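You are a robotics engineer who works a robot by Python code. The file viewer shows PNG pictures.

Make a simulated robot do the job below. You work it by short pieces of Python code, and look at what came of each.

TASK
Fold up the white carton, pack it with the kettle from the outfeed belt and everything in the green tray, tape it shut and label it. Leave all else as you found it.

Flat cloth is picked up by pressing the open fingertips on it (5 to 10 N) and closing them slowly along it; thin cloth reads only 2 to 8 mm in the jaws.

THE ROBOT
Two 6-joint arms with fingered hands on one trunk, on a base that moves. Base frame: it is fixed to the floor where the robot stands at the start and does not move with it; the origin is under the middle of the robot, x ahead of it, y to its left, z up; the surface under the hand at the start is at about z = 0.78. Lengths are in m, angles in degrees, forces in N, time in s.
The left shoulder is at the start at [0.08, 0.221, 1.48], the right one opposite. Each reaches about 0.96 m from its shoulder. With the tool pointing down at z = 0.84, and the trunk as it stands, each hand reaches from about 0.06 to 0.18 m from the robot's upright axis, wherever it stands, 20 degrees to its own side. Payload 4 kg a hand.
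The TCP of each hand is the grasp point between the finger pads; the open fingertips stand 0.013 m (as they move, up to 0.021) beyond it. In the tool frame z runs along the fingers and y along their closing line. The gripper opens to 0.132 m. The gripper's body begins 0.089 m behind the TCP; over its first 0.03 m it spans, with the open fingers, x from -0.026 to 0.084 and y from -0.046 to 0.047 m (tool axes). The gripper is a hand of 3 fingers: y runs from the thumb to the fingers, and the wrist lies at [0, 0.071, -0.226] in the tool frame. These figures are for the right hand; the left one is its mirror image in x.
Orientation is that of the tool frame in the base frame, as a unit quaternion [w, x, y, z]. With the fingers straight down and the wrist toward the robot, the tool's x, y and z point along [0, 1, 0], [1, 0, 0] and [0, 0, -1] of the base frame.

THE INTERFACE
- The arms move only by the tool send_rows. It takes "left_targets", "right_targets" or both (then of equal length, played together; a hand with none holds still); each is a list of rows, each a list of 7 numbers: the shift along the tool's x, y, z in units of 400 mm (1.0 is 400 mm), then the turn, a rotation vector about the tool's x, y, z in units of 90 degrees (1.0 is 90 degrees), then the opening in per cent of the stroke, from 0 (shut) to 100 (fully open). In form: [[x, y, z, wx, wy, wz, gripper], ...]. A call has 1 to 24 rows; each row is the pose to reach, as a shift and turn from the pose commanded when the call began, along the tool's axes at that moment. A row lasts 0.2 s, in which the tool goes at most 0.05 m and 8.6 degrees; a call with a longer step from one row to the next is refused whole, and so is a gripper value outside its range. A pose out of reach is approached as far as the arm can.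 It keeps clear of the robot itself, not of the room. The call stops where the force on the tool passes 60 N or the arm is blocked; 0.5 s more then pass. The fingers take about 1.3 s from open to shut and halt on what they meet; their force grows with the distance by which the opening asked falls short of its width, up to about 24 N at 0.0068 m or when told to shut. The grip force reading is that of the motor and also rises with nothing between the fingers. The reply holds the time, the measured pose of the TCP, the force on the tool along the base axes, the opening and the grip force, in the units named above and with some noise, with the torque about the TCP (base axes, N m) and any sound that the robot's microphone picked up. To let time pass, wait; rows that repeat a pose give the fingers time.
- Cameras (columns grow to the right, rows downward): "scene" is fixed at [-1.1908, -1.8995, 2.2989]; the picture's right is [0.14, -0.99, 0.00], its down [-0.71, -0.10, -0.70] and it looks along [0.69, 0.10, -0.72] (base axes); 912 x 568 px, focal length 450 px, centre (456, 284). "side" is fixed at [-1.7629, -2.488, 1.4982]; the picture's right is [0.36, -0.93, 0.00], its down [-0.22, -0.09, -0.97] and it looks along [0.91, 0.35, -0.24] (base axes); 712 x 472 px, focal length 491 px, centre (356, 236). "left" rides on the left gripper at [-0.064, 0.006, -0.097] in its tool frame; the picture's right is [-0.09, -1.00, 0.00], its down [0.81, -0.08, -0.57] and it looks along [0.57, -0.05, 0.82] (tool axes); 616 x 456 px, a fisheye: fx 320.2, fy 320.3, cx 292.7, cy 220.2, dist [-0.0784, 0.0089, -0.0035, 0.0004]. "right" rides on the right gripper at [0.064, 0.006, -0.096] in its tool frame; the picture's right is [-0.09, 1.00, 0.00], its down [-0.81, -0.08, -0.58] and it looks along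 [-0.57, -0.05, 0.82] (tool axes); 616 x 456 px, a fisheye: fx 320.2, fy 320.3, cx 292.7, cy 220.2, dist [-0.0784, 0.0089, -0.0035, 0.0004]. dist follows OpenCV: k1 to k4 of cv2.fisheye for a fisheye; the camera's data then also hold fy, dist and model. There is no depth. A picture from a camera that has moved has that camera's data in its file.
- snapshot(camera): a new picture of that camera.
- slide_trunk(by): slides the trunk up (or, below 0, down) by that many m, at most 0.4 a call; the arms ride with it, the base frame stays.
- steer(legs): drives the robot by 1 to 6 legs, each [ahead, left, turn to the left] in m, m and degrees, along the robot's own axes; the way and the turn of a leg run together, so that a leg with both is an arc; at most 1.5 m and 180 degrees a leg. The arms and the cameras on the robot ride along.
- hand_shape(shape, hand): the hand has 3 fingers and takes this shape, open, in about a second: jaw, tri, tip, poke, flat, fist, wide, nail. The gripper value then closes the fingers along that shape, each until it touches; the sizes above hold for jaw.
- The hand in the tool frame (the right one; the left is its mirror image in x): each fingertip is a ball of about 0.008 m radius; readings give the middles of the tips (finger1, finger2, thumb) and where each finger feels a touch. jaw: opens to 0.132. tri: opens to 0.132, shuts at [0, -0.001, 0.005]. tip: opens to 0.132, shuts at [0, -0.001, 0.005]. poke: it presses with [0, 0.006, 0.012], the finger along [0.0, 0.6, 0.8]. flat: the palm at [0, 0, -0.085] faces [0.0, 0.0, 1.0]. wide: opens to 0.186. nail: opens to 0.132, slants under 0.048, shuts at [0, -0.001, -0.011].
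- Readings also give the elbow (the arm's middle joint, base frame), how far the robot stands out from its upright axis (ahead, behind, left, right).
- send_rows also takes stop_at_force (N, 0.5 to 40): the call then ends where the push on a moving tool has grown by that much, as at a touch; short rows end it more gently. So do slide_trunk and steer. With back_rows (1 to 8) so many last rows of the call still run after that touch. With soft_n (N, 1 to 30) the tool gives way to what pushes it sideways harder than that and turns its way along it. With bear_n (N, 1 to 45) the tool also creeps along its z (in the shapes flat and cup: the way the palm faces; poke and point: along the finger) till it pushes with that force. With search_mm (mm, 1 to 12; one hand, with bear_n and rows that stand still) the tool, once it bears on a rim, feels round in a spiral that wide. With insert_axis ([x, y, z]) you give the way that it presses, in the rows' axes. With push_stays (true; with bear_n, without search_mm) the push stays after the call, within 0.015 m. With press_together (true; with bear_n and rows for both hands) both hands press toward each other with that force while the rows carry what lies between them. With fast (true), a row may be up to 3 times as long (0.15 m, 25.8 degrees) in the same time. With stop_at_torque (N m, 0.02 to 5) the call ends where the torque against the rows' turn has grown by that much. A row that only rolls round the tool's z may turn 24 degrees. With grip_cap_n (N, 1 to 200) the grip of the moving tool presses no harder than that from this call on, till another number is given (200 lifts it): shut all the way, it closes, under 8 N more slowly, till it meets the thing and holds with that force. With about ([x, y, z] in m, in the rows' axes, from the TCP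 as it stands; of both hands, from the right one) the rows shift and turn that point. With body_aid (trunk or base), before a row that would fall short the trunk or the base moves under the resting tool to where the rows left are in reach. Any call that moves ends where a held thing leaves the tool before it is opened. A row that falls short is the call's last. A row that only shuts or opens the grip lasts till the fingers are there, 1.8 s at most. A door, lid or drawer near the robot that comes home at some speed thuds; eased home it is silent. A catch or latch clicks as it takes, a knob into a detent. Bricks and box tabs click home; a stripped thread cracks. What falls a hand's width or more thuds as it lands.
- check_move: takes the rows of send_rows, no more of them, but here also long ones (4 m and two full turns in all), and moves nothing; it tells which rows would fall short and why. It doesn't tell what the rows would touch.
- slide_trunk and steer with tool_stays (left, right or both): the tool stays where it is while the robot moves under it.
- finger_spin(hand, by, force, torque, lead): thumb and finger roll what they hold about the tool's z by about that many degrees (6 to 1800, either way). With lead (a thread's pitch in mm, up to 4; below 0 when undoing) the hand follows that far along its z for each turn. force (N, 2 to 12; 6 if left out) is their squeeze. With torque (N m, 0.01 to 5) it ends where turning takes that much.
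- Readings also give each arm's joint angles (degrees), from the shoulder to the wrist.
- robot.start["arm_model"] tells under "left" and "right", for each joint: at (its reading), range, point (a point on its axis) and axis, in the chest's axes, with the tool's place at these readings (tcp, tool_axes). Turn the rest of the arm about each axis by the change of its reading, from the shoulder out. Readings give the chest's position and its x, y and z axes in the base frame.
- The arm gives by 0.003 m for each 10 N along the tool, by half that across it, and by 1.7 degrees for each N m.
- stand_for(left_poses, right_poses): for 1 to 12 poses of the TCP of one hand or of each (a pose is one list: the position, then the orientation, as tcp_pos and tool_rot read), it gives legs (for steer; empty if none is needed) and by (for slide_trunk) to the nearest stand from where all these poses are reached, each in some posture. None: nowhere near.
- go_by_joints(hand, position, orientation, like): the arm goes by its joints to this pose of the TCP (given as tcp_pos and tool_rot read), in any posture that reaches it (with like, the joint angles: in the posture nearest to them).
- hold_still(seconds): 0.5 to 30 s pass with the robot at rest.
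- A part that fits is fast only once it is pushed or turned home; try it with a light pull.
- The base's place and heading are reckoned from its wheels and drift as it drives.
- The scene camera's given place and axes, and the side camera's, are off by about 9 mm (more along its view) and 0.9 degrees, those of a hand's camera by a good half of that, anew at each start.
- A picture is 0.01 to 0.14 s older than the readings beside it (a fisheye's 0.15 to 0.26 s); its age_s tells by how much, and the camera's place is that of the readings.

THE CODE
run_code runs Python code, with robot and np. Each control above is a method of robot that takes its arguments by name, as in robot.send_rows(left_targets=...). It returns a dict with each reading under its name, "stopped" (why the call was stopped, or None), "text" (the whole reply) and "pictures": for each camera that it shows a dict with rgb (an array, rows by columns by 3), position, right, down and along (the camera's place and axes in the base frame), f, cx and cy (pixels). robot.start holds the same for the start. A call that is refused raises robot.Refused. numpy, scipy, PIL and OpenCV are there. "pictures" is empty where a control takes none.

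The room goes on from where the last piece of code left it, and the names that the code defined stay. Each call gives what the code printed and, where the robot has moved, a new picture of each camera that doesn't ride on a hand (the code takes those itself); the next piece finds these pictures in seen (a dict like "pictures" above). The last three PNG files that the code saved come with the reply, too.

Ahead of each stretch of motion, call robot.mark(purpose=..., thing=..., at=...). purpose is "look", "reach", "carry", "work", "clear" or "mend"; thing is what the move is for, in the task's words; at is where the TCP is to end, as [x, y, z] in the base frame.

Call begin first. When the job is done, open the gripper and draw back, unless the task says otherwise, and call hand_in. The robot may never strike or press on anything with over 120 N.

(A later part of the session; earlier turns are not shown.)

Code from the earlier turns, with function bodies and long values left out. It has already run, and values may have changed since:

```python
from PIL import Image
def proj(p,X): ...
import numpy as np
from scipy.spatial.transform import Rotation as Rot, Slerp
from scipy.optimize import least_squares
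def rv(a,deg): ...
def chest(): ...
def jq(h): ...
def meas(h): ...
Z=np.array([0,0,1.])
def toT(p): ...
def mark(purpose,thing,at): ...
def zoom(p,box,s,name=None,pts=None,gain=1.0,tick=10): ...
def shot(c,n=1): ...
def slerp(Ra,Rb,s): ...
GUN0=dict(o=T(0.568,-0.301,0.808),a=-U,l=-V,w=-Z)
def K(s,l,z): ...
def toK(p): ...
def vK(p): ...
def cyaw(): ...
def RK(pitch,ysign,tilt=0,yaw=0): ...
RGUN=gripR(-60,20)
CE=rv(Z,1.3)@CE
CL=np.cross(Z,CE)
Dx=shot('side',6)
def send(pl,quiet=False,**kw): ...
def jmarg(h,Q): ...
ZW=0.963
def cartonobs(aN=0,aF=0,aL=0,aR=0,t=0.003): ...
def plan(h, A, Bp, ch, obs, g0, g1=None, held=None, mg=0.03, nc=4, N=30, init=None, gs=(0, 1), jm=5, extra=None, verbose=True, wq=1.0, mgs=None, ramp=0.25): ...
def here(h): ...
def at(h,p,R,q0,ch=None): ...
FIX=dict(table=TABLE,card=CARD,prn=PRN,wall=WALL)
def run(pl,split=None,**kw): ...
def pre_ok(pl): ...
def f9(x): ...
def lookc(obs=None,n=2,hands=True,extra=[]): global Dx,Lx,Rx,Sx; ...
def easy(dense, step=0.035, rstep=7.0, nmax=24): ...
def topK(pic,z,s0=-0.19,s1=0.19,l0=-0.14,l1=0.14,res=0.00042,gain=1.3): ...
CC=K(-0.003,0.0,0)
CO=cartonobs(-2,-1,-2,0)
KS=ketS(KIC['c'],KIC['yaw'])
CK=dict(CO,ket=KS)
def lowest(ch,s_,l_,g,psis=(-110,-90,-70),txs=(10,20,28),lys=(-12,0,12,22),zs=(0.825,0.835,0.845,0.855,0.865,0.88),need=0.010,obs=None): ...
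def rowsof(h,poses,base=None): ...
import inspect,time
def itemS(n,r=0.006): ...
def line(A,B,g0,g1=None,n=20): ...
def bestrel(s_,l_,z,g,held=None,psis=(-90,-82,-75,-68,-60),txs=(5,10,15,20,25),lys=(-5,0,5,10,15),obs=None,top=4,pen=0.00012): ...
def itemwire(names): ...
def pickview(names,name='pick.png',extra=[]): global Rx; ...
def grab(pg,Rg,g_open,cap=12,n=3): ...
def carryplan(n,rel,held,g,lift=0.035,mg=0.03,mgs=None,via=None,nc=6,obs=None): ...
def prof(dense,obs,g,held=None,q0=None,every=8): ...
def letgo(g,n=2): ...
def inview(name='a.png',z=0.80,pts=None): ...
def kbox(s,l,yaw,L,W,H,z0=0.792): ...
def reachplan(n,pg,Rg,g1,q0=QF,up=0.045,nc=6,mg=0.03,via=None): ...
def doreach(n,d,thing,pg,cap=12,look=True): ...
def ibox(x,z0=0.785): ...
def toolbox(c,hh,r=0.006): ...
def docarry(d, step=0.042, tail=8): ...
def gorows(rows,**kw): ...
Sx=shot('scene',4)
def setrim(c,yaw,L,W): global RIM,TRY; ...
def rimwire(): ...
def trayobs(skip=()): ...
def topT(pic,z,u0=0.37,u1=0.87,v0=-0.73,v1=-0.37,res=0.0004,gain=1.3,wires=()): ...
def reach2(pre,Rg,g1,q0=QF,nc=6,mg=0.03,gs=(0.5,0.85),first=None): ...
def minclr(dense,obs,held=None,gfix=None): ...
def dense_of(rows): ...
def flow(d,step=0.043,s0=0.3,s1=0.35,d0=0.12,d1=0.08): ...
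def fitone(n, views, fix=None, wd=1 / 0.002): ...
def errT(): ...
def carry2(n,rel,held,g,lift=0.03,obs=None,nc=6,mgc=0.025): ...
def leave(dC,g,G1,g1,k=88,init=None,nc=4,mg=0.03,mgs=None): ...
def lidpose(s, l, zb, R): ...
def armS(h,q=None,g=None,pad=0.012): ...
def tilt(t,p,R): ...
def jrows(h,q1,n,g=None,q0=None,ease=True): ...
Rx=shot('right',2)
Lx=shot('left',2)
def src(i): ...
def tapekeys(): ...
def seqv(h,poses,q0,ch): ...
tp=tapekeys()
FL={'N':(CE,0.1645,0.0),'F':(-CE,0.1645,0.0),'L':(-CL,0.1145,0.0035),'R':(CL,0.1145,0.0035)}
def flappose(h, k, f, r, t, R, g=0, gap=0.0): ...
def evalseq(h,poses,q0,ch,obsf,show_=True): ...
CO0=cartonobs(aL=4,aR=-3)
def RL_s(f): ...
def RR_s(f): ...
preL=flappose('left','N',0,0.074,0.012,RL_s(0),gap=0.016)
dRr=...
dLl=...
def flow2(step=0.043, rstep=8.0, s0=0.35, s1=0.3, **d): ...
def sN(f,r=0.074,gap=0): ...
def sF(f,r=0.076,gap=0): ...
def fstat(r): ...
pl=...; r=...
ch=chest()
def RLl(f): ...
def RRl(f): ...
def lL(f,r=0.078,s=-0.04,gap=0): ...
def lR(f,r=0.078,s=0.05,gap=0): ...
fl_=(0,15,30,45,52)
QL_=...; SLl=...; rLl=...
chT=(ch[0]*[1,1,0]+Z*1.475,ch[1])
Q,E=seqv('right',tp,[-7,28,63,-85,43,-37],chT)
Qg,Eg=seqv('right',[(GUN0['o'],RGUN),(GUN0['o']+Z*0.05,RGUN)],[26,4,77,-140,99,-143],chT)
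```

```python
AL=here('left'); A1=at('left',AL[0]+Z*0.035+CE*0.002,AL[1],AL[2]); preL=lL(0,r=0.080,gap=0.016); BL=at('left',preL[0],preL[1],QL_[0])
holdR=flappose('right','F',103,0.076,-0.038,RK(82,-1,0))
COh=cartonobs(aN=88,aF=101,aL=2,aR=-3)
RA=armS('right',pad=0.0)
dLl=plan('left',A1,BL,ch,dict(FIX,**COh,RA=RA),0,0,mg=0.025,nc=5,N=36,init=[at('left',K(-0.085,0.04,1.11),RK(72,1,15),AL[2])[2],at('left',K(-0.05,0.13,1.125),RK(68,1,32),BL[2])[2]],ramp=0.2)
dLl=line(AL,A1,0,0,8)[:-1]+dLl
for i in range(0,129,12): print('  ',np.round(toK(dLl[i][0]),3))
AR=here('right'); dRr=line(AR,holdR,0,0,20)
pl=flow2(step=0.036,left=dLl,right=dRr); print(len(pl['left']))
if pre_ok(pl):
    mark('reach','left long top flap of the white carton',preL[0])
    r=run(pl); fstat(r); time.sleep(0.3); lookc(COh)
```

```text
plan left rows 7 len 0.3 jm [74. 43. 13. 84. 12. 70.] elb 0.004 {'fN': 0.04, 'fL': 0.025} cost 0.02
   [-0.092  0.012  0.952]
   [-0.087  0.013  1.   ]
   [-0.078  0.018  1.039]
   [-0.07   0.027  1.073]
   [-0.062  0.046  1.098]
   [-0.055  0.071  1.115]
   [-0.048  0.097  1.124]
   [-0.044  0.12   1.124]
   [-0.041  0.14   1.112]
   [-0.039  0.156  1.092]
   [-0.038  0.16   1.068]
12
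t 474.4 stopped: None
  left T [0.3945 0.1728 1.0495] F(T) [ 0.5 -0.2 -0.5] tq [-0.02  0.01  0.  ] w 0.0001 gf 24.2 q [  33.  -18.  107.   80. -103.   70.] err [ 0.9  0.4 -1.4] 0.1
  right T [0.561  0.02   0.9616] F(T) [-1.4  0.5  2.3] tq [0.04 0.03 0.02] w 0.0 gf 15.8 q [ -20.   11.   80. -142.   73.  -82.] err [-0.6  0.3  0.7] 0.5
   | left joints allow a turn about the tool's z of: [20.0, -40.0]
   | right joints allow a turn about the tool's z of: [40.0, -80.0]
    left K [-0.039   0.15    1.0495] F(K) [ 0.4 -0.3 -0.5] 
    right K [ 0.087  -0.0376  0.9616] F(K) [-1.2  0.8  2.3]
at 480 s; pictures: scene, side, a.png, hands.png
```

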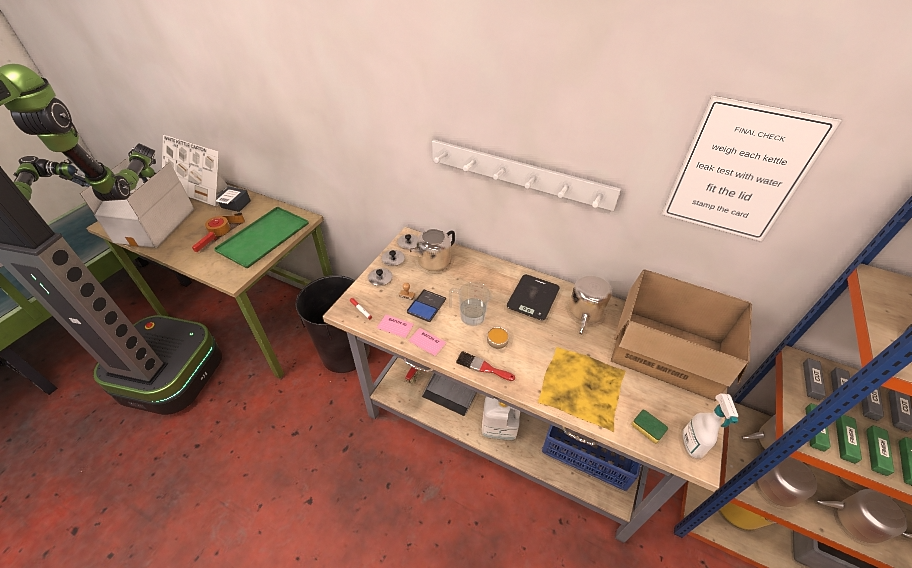

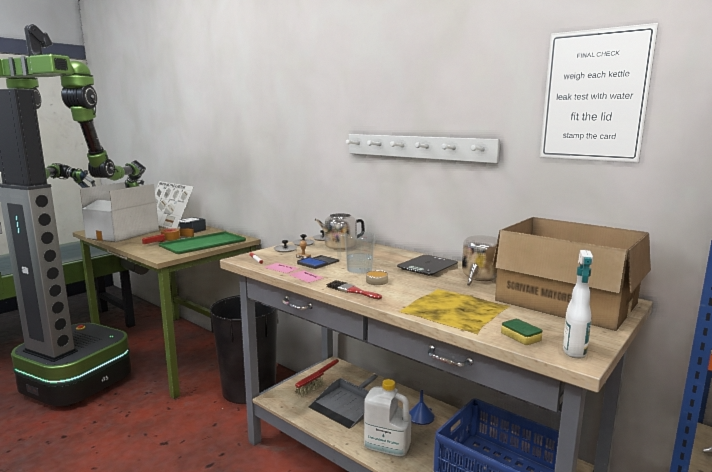

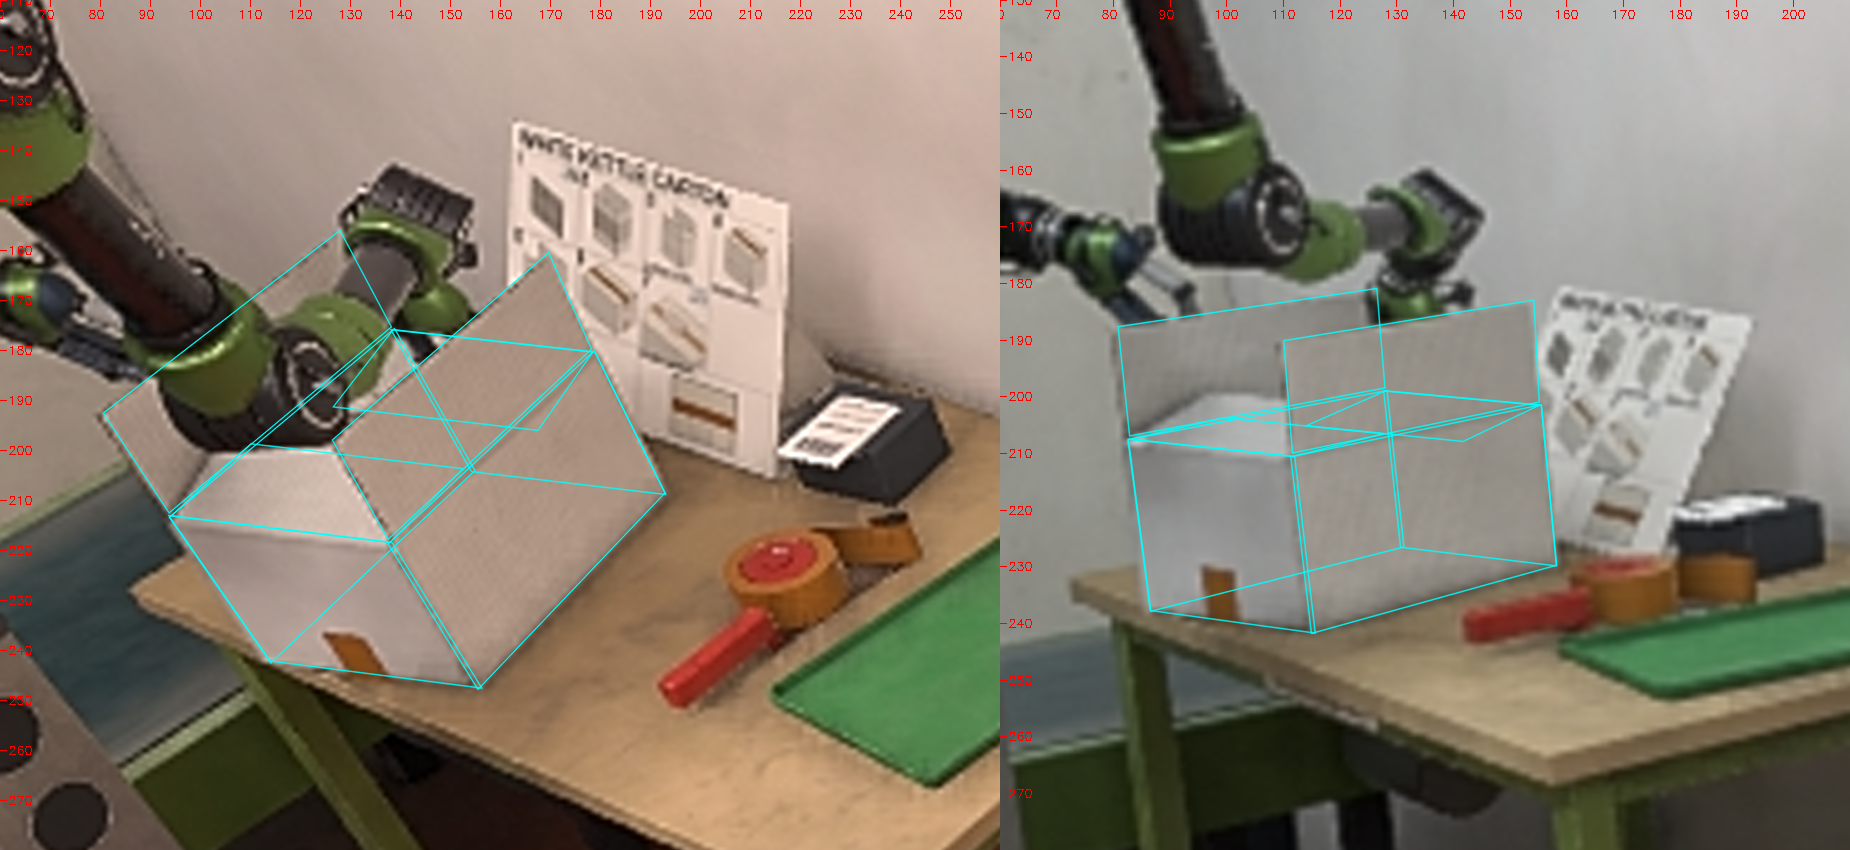

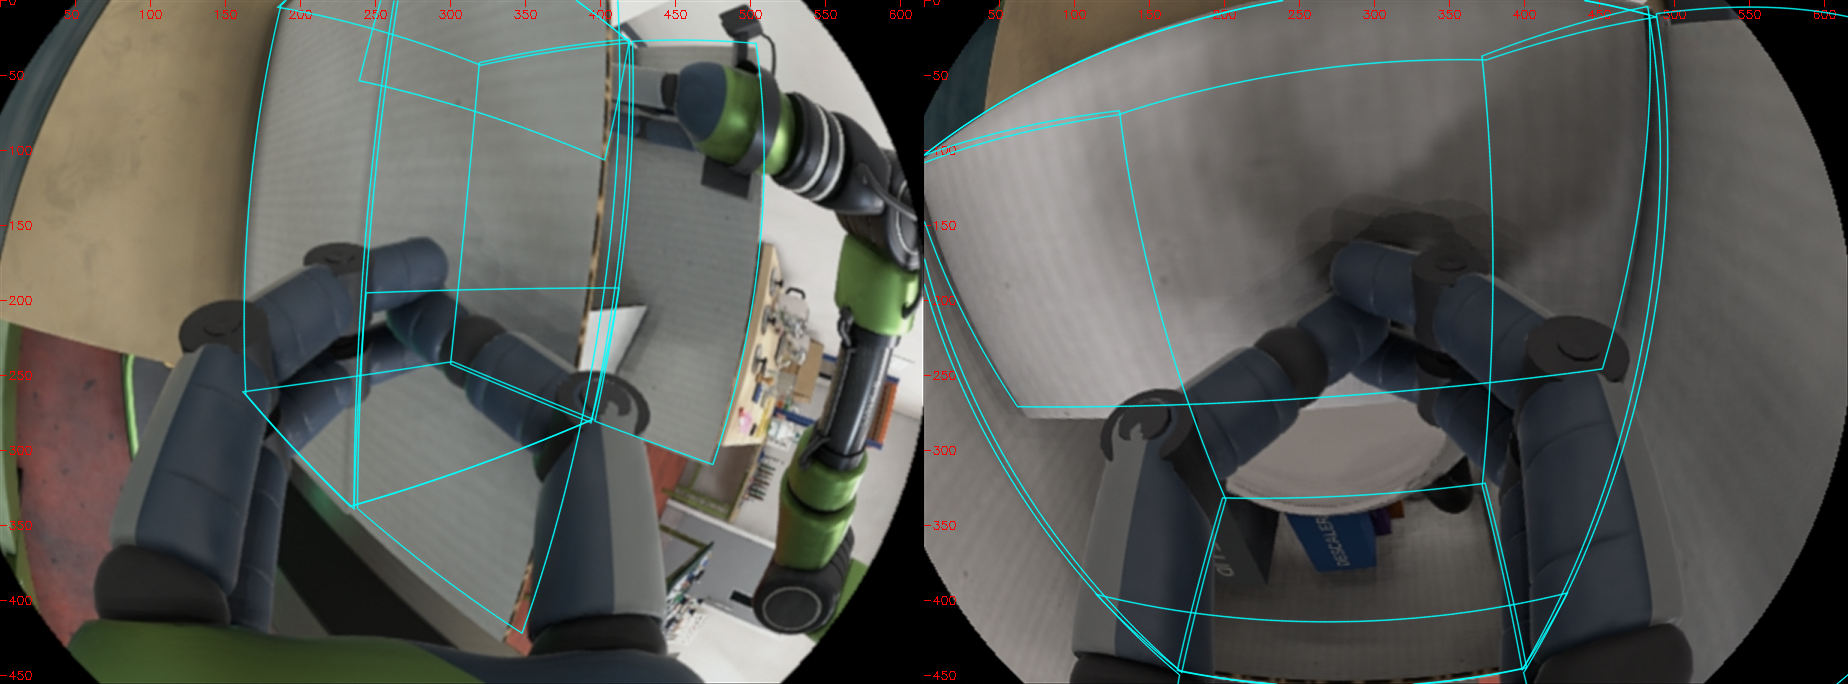

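```python
def flapang(k,pic,px,side,F=0.114):
    n0,dd,dz=FL[k]; e=(CL if k in 'NF' else CE); hl=0.1125 if k in 'NF' else 0.1645
    A_=np.arange(-20,125,0.25); P=K(0,0,ZW+dz)-n0*dd+e*side*hl+F*(np.cos(np.radians(A_))[:,None]*Z+np.sin(np.radians(A_))[:,None]*n0)
    d=np.linalg.norm(proj(pic,P)-px,axis=1); i=d.argmin(); return A_[i],d[i].round(1)
print('N',flapang('N',Sx,(102,200.5),1),flapang('N',Dx,(97,200),1),flapang('N',Lx,(430,204),-1))
print('F',flapang('F',Rx,(64,278),1),flapang('F',Rx,(460,254),-1))
print('L',flapang('L',Lx,(339,421),-1))
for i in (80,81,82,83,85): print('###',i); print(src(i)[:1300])
```

```text
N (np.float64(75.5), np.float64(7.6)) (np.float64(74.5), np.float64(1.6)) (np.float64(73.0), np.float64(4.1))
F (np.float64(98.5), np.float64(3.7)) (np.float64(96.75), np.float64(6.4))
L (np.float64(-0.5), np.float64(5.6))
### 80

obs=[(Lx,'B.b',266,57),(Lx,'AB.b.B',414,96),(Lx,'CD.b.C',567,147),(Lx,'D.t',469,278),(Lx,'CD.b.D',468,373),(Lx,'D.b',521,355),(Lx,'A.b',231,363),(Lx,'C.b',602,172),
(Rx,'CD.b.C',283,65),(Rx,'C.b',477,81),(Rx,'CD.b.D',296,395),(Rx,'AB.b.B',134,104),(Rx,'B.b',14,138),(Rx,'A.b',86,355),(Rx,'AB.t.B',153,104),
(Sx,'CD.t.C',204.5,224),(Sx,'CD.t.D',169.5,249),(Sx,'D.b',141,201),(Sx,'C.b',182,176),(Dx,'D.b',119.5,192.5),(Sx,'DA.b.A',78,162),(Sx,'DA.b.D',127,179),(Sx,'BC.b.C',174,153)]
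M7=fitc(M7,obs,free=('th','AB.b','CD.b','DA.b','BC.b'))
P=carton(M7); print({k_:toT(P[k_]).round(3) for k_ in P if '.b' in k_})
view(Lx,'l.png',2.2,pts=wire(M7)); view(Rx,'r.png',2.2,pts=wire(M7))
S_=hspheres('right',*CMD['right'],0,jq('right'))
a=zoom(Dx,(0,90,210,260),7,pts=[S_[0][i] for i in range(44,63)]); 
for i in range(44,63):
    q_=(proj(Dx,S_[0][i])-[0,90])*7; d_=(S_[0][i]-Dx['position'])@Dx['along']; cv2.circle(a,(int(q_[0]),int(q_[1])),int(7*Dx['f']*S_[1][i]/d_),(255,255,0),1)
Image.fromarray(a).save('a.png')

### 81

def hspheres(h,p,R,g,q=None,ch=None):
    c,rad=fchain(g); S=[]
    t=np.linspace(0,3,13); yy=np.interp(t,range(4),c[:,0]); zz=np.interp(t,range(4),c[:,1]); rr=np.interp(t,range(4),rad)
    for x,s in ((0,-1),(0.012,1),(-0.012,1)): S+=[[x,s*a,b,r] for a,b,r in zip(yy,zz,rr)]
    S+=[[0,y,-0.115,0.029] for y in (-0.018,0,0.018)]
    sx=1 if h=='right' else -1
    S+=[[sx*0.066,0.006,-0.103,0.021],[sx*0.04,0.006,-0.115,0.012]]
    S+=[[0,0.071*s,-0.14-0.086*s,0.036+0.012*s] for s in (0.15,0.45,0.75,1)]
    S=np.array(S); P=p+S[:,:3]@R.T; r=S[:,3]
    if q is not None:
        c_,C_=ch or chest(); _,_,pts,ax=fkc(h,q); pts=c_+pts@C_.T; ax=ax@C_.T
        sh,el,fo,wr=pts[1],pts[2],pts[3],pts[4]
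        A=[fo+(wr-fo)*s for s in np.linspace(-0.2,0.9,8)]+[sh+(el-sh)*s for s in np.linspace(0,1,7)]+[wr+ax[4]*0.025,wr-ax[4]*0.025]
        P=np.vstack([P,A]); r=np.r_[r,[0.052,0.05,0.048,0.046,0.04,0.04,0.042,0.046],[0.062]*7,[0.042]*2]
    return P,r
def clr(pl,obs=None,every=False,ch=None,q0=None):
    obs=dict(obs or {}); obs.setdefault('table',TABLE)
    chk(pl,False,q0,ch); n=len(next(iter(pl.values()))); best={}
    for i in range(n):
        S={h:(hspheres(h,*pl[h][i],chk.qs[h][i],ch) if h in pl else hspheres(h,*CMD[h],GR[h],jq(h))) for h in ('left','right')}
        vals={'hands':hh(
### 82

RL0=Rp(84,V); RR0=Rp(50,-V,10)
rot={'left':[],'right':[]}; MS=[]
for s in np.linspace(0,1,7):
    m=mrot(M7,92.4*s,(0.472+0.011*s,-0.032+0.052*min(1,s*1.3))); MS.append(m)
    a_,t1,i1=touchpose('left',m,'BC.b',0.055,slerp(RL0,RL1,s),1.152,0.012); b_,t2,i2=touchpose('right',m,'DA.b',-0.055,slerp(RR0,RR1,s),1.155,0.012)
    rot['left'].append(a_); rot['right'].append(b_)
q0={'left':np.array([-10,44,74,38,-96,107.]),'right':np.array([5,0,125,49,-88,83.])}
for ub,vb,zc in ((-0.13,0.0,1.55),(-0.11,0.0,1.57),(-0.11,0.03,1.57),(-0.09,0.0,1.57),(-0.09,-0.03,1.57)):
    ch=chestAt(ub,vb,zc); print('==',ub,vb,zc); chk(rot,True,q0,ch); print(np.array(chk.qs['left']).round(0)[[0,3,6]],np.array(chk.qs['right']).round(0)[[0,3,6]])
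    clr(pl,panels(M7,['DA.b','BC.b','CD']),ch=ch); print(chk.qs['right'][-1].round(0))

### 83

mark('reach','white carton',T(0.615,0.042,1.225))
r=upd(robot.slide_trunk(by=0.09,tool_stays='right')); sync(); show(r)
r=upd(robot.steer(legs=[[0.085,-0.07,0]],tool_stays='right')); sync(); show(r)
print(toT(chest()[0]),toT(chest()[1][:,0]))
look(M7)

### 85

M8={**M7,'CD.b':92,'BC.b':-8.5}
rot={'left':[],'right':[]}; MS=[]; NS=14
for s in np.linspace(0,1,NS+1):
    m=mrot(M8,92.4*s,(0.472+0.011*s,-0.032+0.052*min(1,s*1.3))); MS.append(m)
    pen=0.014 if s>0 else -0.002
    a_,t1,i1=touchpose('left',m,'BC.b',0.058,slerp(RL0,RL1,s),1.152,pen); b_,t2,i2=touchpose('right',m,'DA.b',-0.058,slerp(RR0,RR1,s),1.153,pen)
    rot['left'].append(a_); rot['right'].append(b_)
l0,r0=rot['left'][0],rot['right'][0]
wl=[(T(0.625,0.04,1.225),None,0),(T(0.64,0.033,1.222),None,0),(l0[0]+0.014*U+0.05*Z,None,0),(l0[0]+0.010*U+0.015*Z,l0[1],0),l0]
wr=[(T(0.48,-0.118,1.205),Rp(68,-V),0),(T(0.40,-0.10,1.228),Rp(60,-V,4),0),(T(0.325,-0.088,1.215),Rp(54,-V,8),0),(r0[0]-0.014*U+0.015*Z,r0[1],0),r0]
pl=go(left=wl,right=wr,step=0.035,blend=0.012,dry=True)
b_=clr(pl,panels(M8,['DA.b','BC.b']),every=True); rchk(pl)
at 480 s; pictures: none, as the robot has not moved
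```

```python
mark('work','long top flaps of the white carton',lL(48)[0])
r=send({'left':[lL(0,0.082,gap=0.004),lL(5,0.082),lL(12,0.082),lL(20,0.082)]},quiet=True,stop_at_force=10); fstat(r); print(r['stopped'],r.get('heard'))
time.sleep(0.3); lookc(cartonobs(aN=74,aF=98,aL=20,aR=-3))
```

```text
left K [-0.0412  0.1036  1.0526] F(K) [-1.2  5.6  1.2] [None, None, [0.0018, -0.0258, -0.0139]]
    right K [ 0.0869 -0.0372  0.9614] F(K) [-1.1 -0.3  2.5] 
None None
at 489 s; pictures: scene, side, a.png, hands.png
```

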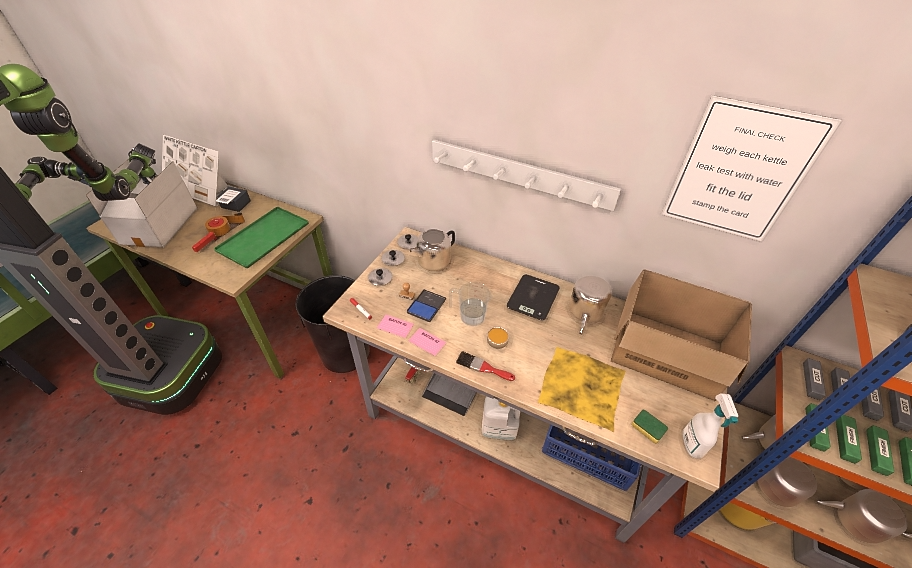

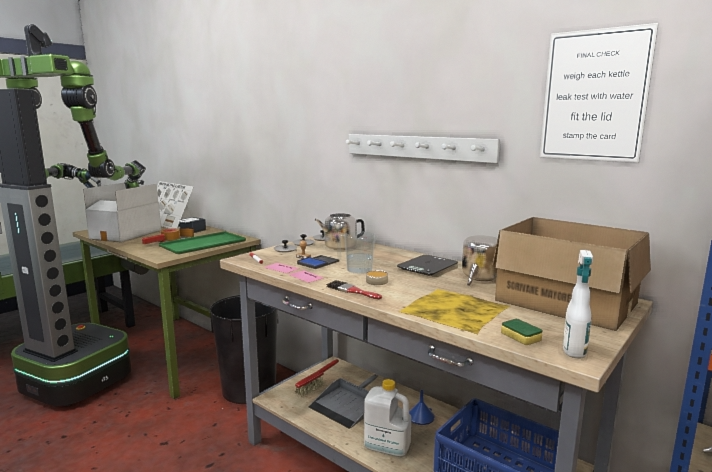

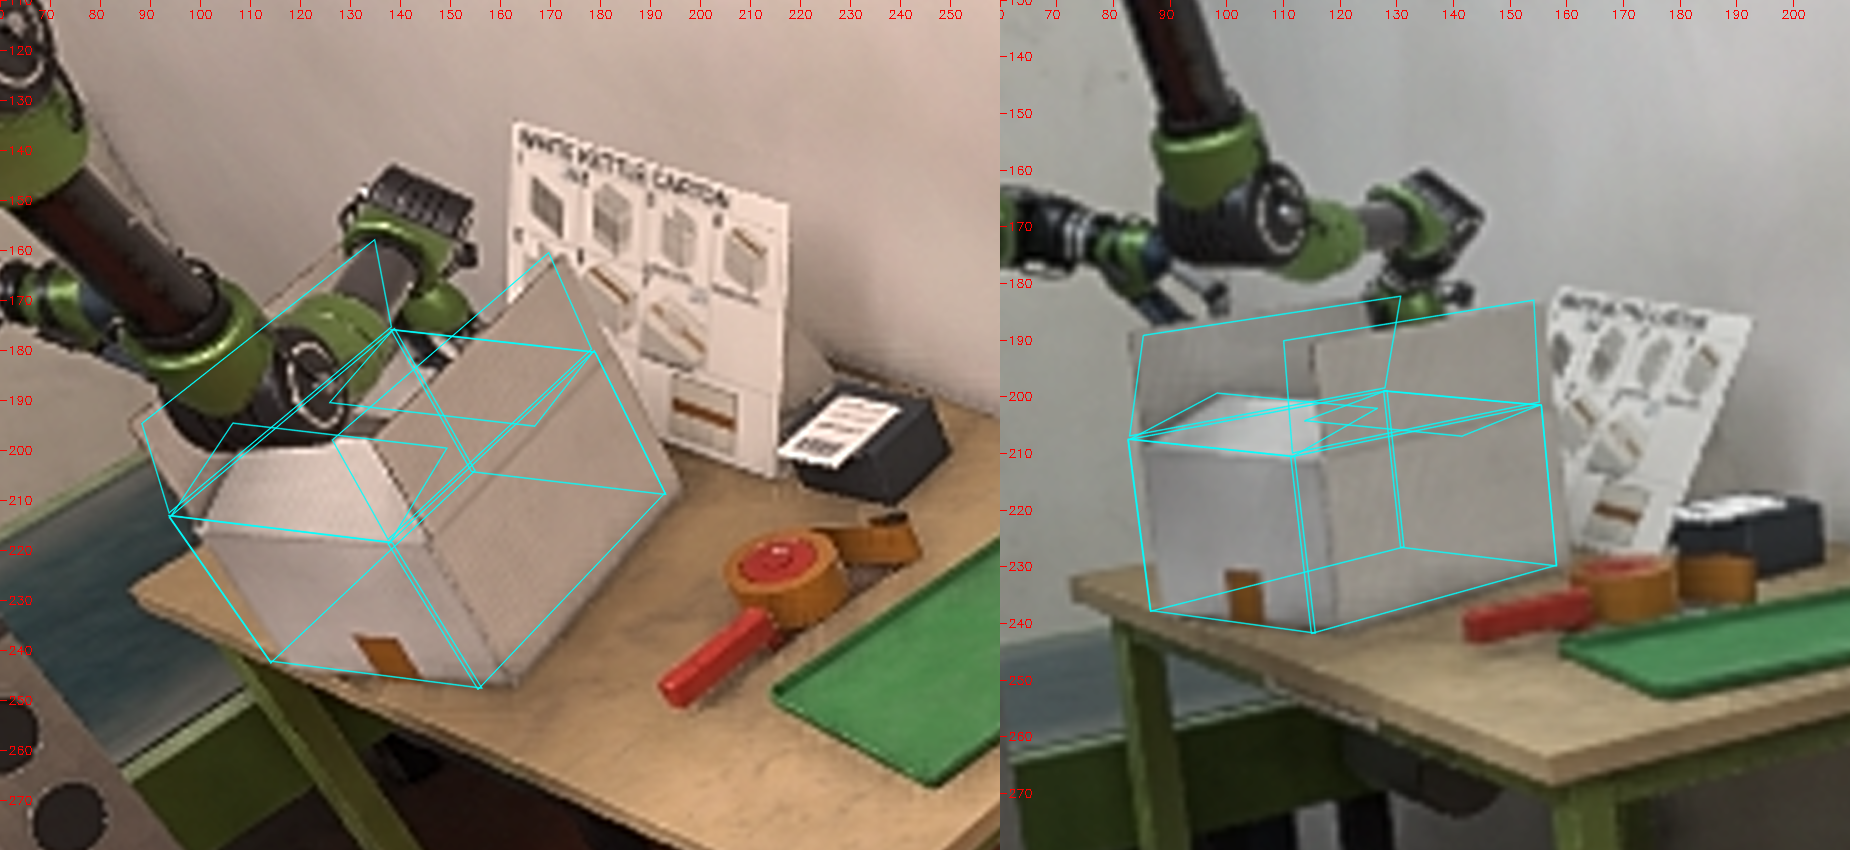

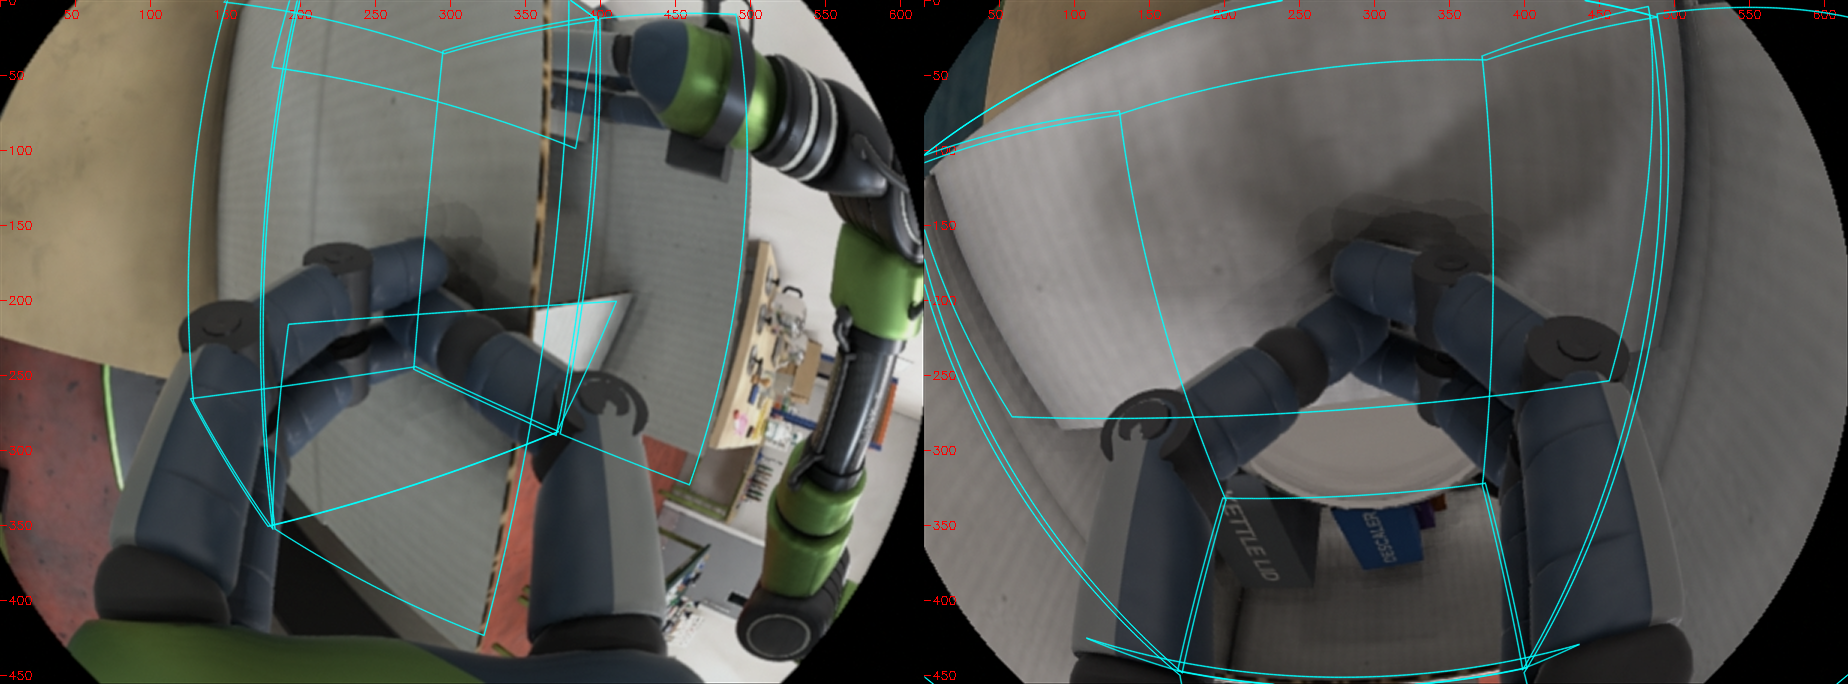

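```python
Sx=shot('scene',5); Dx=shot('side',5)
Image.fromarray(zoom(Sx,(75,145,215,260),9,tick=5,gain=1.1)).save('a.png')
Image.fromarray(zoom(Dx,(70,172,175,250),12,tick=5,gain=1.1)).save('b.png')
Image.fromarray(zoom(Lx,(100,0,540,456),2.6,tick=20,gain=1.4)).save('c.png')
```

```text
at 496 s; pictures: a.png, b.png, c.png
```

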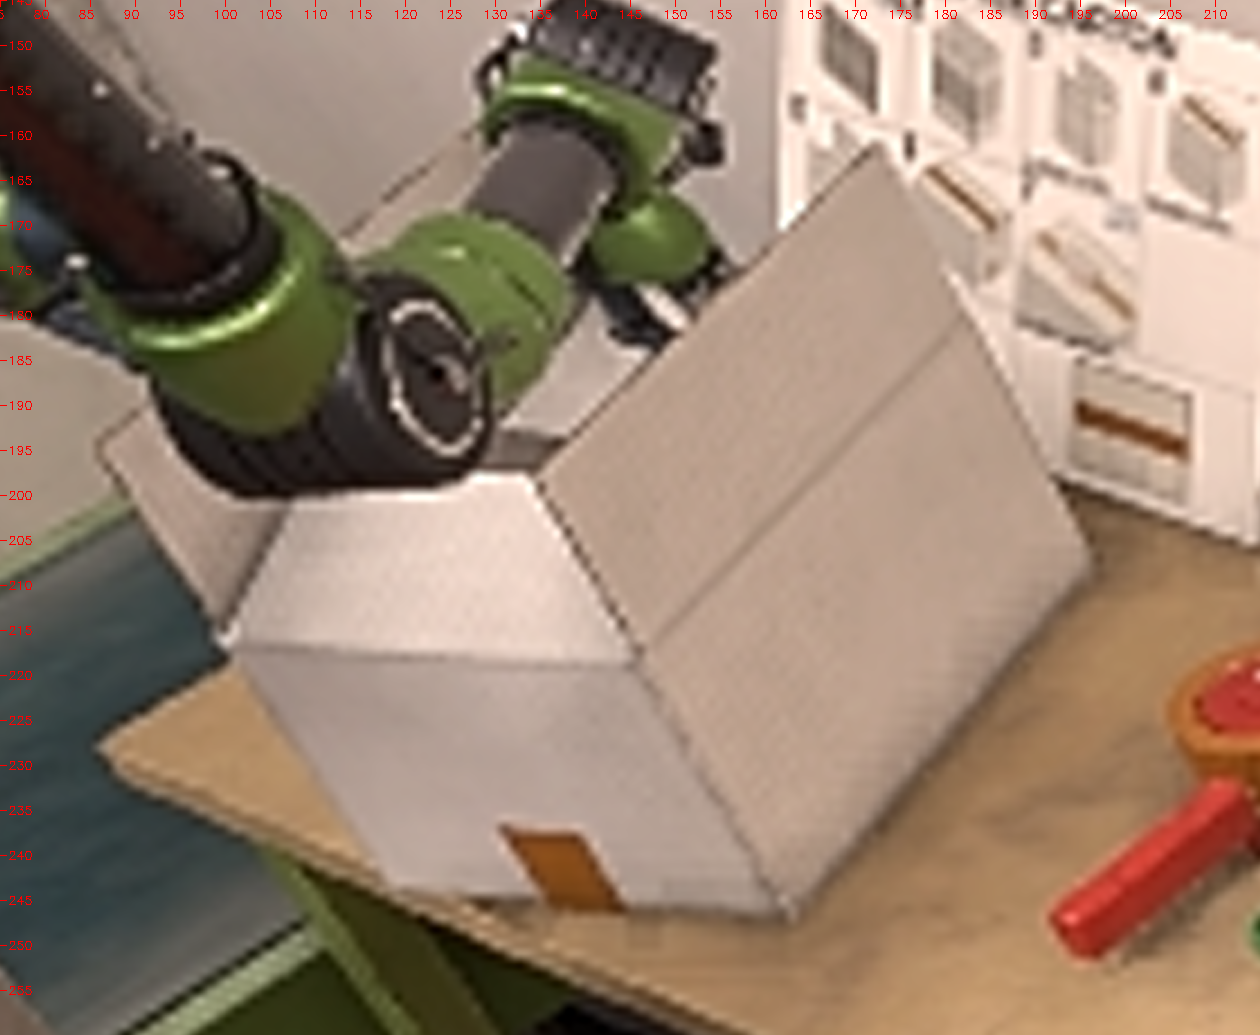

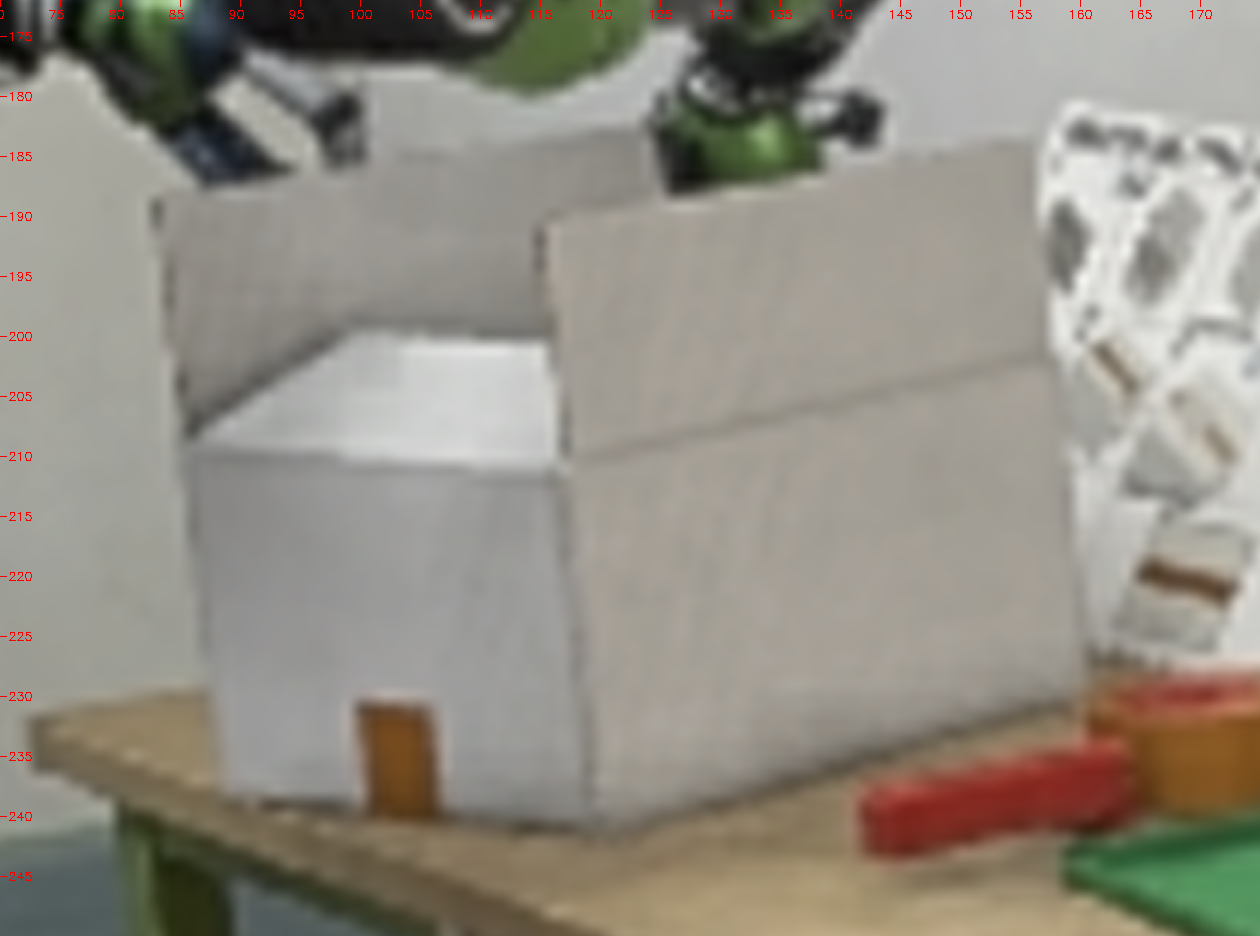

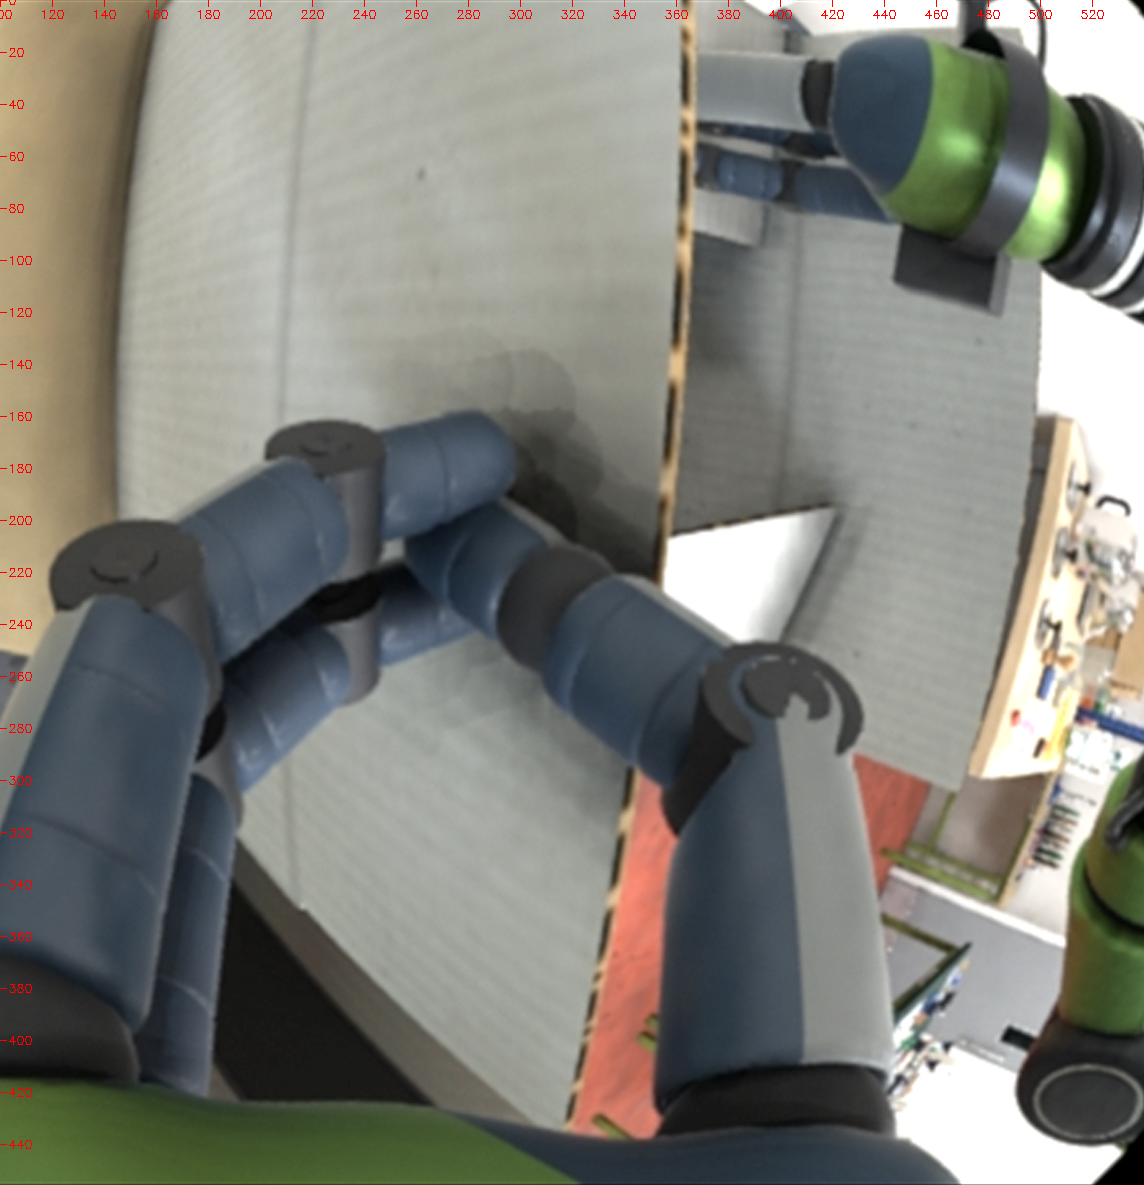

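```python
ANG=dict(N=74,F=98,L=0,R=-3)
def cpt(name,x,ang):
    # names: 'b/h' + end(N/F) + side(L/R) for floor / hinge corners; 't'+flap+side for flap tip corners
    e=rv(Z,x[2])@CE; l=np.cross(Z,e); c=CC*[1,1,0]+CE*x[0]+CL*x[1]; sg={'N':-1,'F':1,'L':1,'R':-1}
    if name[0] in 'bh': return c+e*sg[name[1]]*0.1655+l*sg[name[2]]*0.1155+Z*(0.78 if name[0]=='b' else ZW+0.002)
    k,o=name[1],name[2]; a=np.radians(ang[k])
    if k in 'NF': return c+e*sg[k]*(0.1645-0.114*np.sin(a))+l*sg[o]*0.1115+Z*(ZW+0.114*np.cos(a))
    return c+l*sg[k]*(0.1145-0.114*np.sin(a))+e*sg[o]*0.1645+Z*(ZW+0.0035+0.114*np.cos(a))
def fitK(obs,free='',apply=True,wfix=0.7):
    global CC,CE,CL
    cams={id(o[0]):o[0] for o in obs if o[0].get('dist') is None}; ids=list(cams)
    def un(v): return v[:3],dict(ANG,**dict(zip(free,v[3:3+len(free)]))),{k:v[3+len(free)+2*i:5+len(free)+2*i] for i,k in enumerate(ids)}
    def res(v):
        x,ang,off=un(v); out=[]
        for pic,nm,u_,v_ in obs:
            fx=id(pic) in off; d=proj(pic,cpt(nm,x,ang))-[u_,v_]+(off[id(pic)] if fx else 0); out+=list(d/(wfix if fx else 3.0))
        for k in ids: out+=list(off[k]/0.7)
        return np.array(out)
    s=least_squares(res,np.r_[0,0,0,[ANG[k] for k in free],np.zeros(2*len(ids))],x_scale=np.r_[.01,.01,2,[5]*len(free),np.ones(2*len(ids))],loss='soft_l1')
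    x,ang,off=un(s.x); print('shift',x.round(4),{k:round(float(a),1) for k,a in ang.items()},'rms',np.sqrt((s.fun**2).mean()).round(2),[np.round(o,1) for o in off.values()]); print([(o[1],np.round(s.fun[2*i:2*i+2],1).tolist()) for i,o in enumerate(obs) if np.abs(s.fun[2*i:2*i+2]).max()>1.8])
    if apply:
        global KS,CK,CO
        ks,kr=CK['ket']; kk=np.array([toK(p) for p in ks])
        CC=CC+CE*x[0]+CL*x[1]; CE=rv(Z,x[2])@CE; CL=np.cross(Z,CE); ANG.update(ang)
        FL.update({'N':(CE,0.1645,0.0),'F':(-CE,0.1645,0.0),'L':(-CL,0.1145,0.0035),'R':(CL,0.1145,0.0035)})
        CO=cartonobs(ANG['N'],ANG['F'],ANG['L'],ANG['R']); CK=dict(CO,ket=(np.array([K(*p) for p in kk]),kr)); print('CC',toT(CC).round(4),'yaw',round(cyaw(),1))
obs=[(Sx,'bNL',118,243),(Sx,'bNR',163,247.3),(Sx,'bFR',196.3,208),(Sx,'hNR',146,218.3),(Sx,'hNL',100,216.3),(Sx,'hFR',182.7,180.5),(Sx,'tLN',85.5,195),(Sx,'tRF',172.7,161),(Sx,'tRN',134,198.5),
(Dx,'bNL',88.7,238.5),(Dx,'bNR',119.5,241.5),(Dx,'hNR',117.3,211),(Dx,'hNL',85.6,208.8),(Dx,'tLN',83,189),(Dx,'tRN',115,190.8),(Dx,'tRF',156,183.7),(Dx,'tNL',99.5,199.5),
(Lx,'hNL',216,349),(Lx,'tNR',422,195),(Lx,'tRN',469,304),(Lx,'tFR',392,95),(Rx,'tFL',92,286),(Rx,'hFL',4,116)]
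fitK(obs,'NFLR'); lookc(CO)
print('L',toK(meas('left')[0]).round(4),'R',toK(meas('right')[0]).round(4))
```

```text
shift [-0.0008 -0.0256  3.4328] {'N': 72.6, 'F': 99.2, 'L': -0.3, 'R': -2.0} rms 0.88 [array([0.1, 0.4]), array([-0.5,  0.4])]
[('bNL', [2.3, 2.0]), ('hNL', [-0.9, -1.9]), ('hNL', [2.0, -0.0])]
CC [0.4729 0.011  0.    ] yaw 17.0
L [-0.0325  0.1314  1.0526] R [ 0.0869 -0.0168  0.9614]
at 503 s; pictures: a.png, hands.png
```

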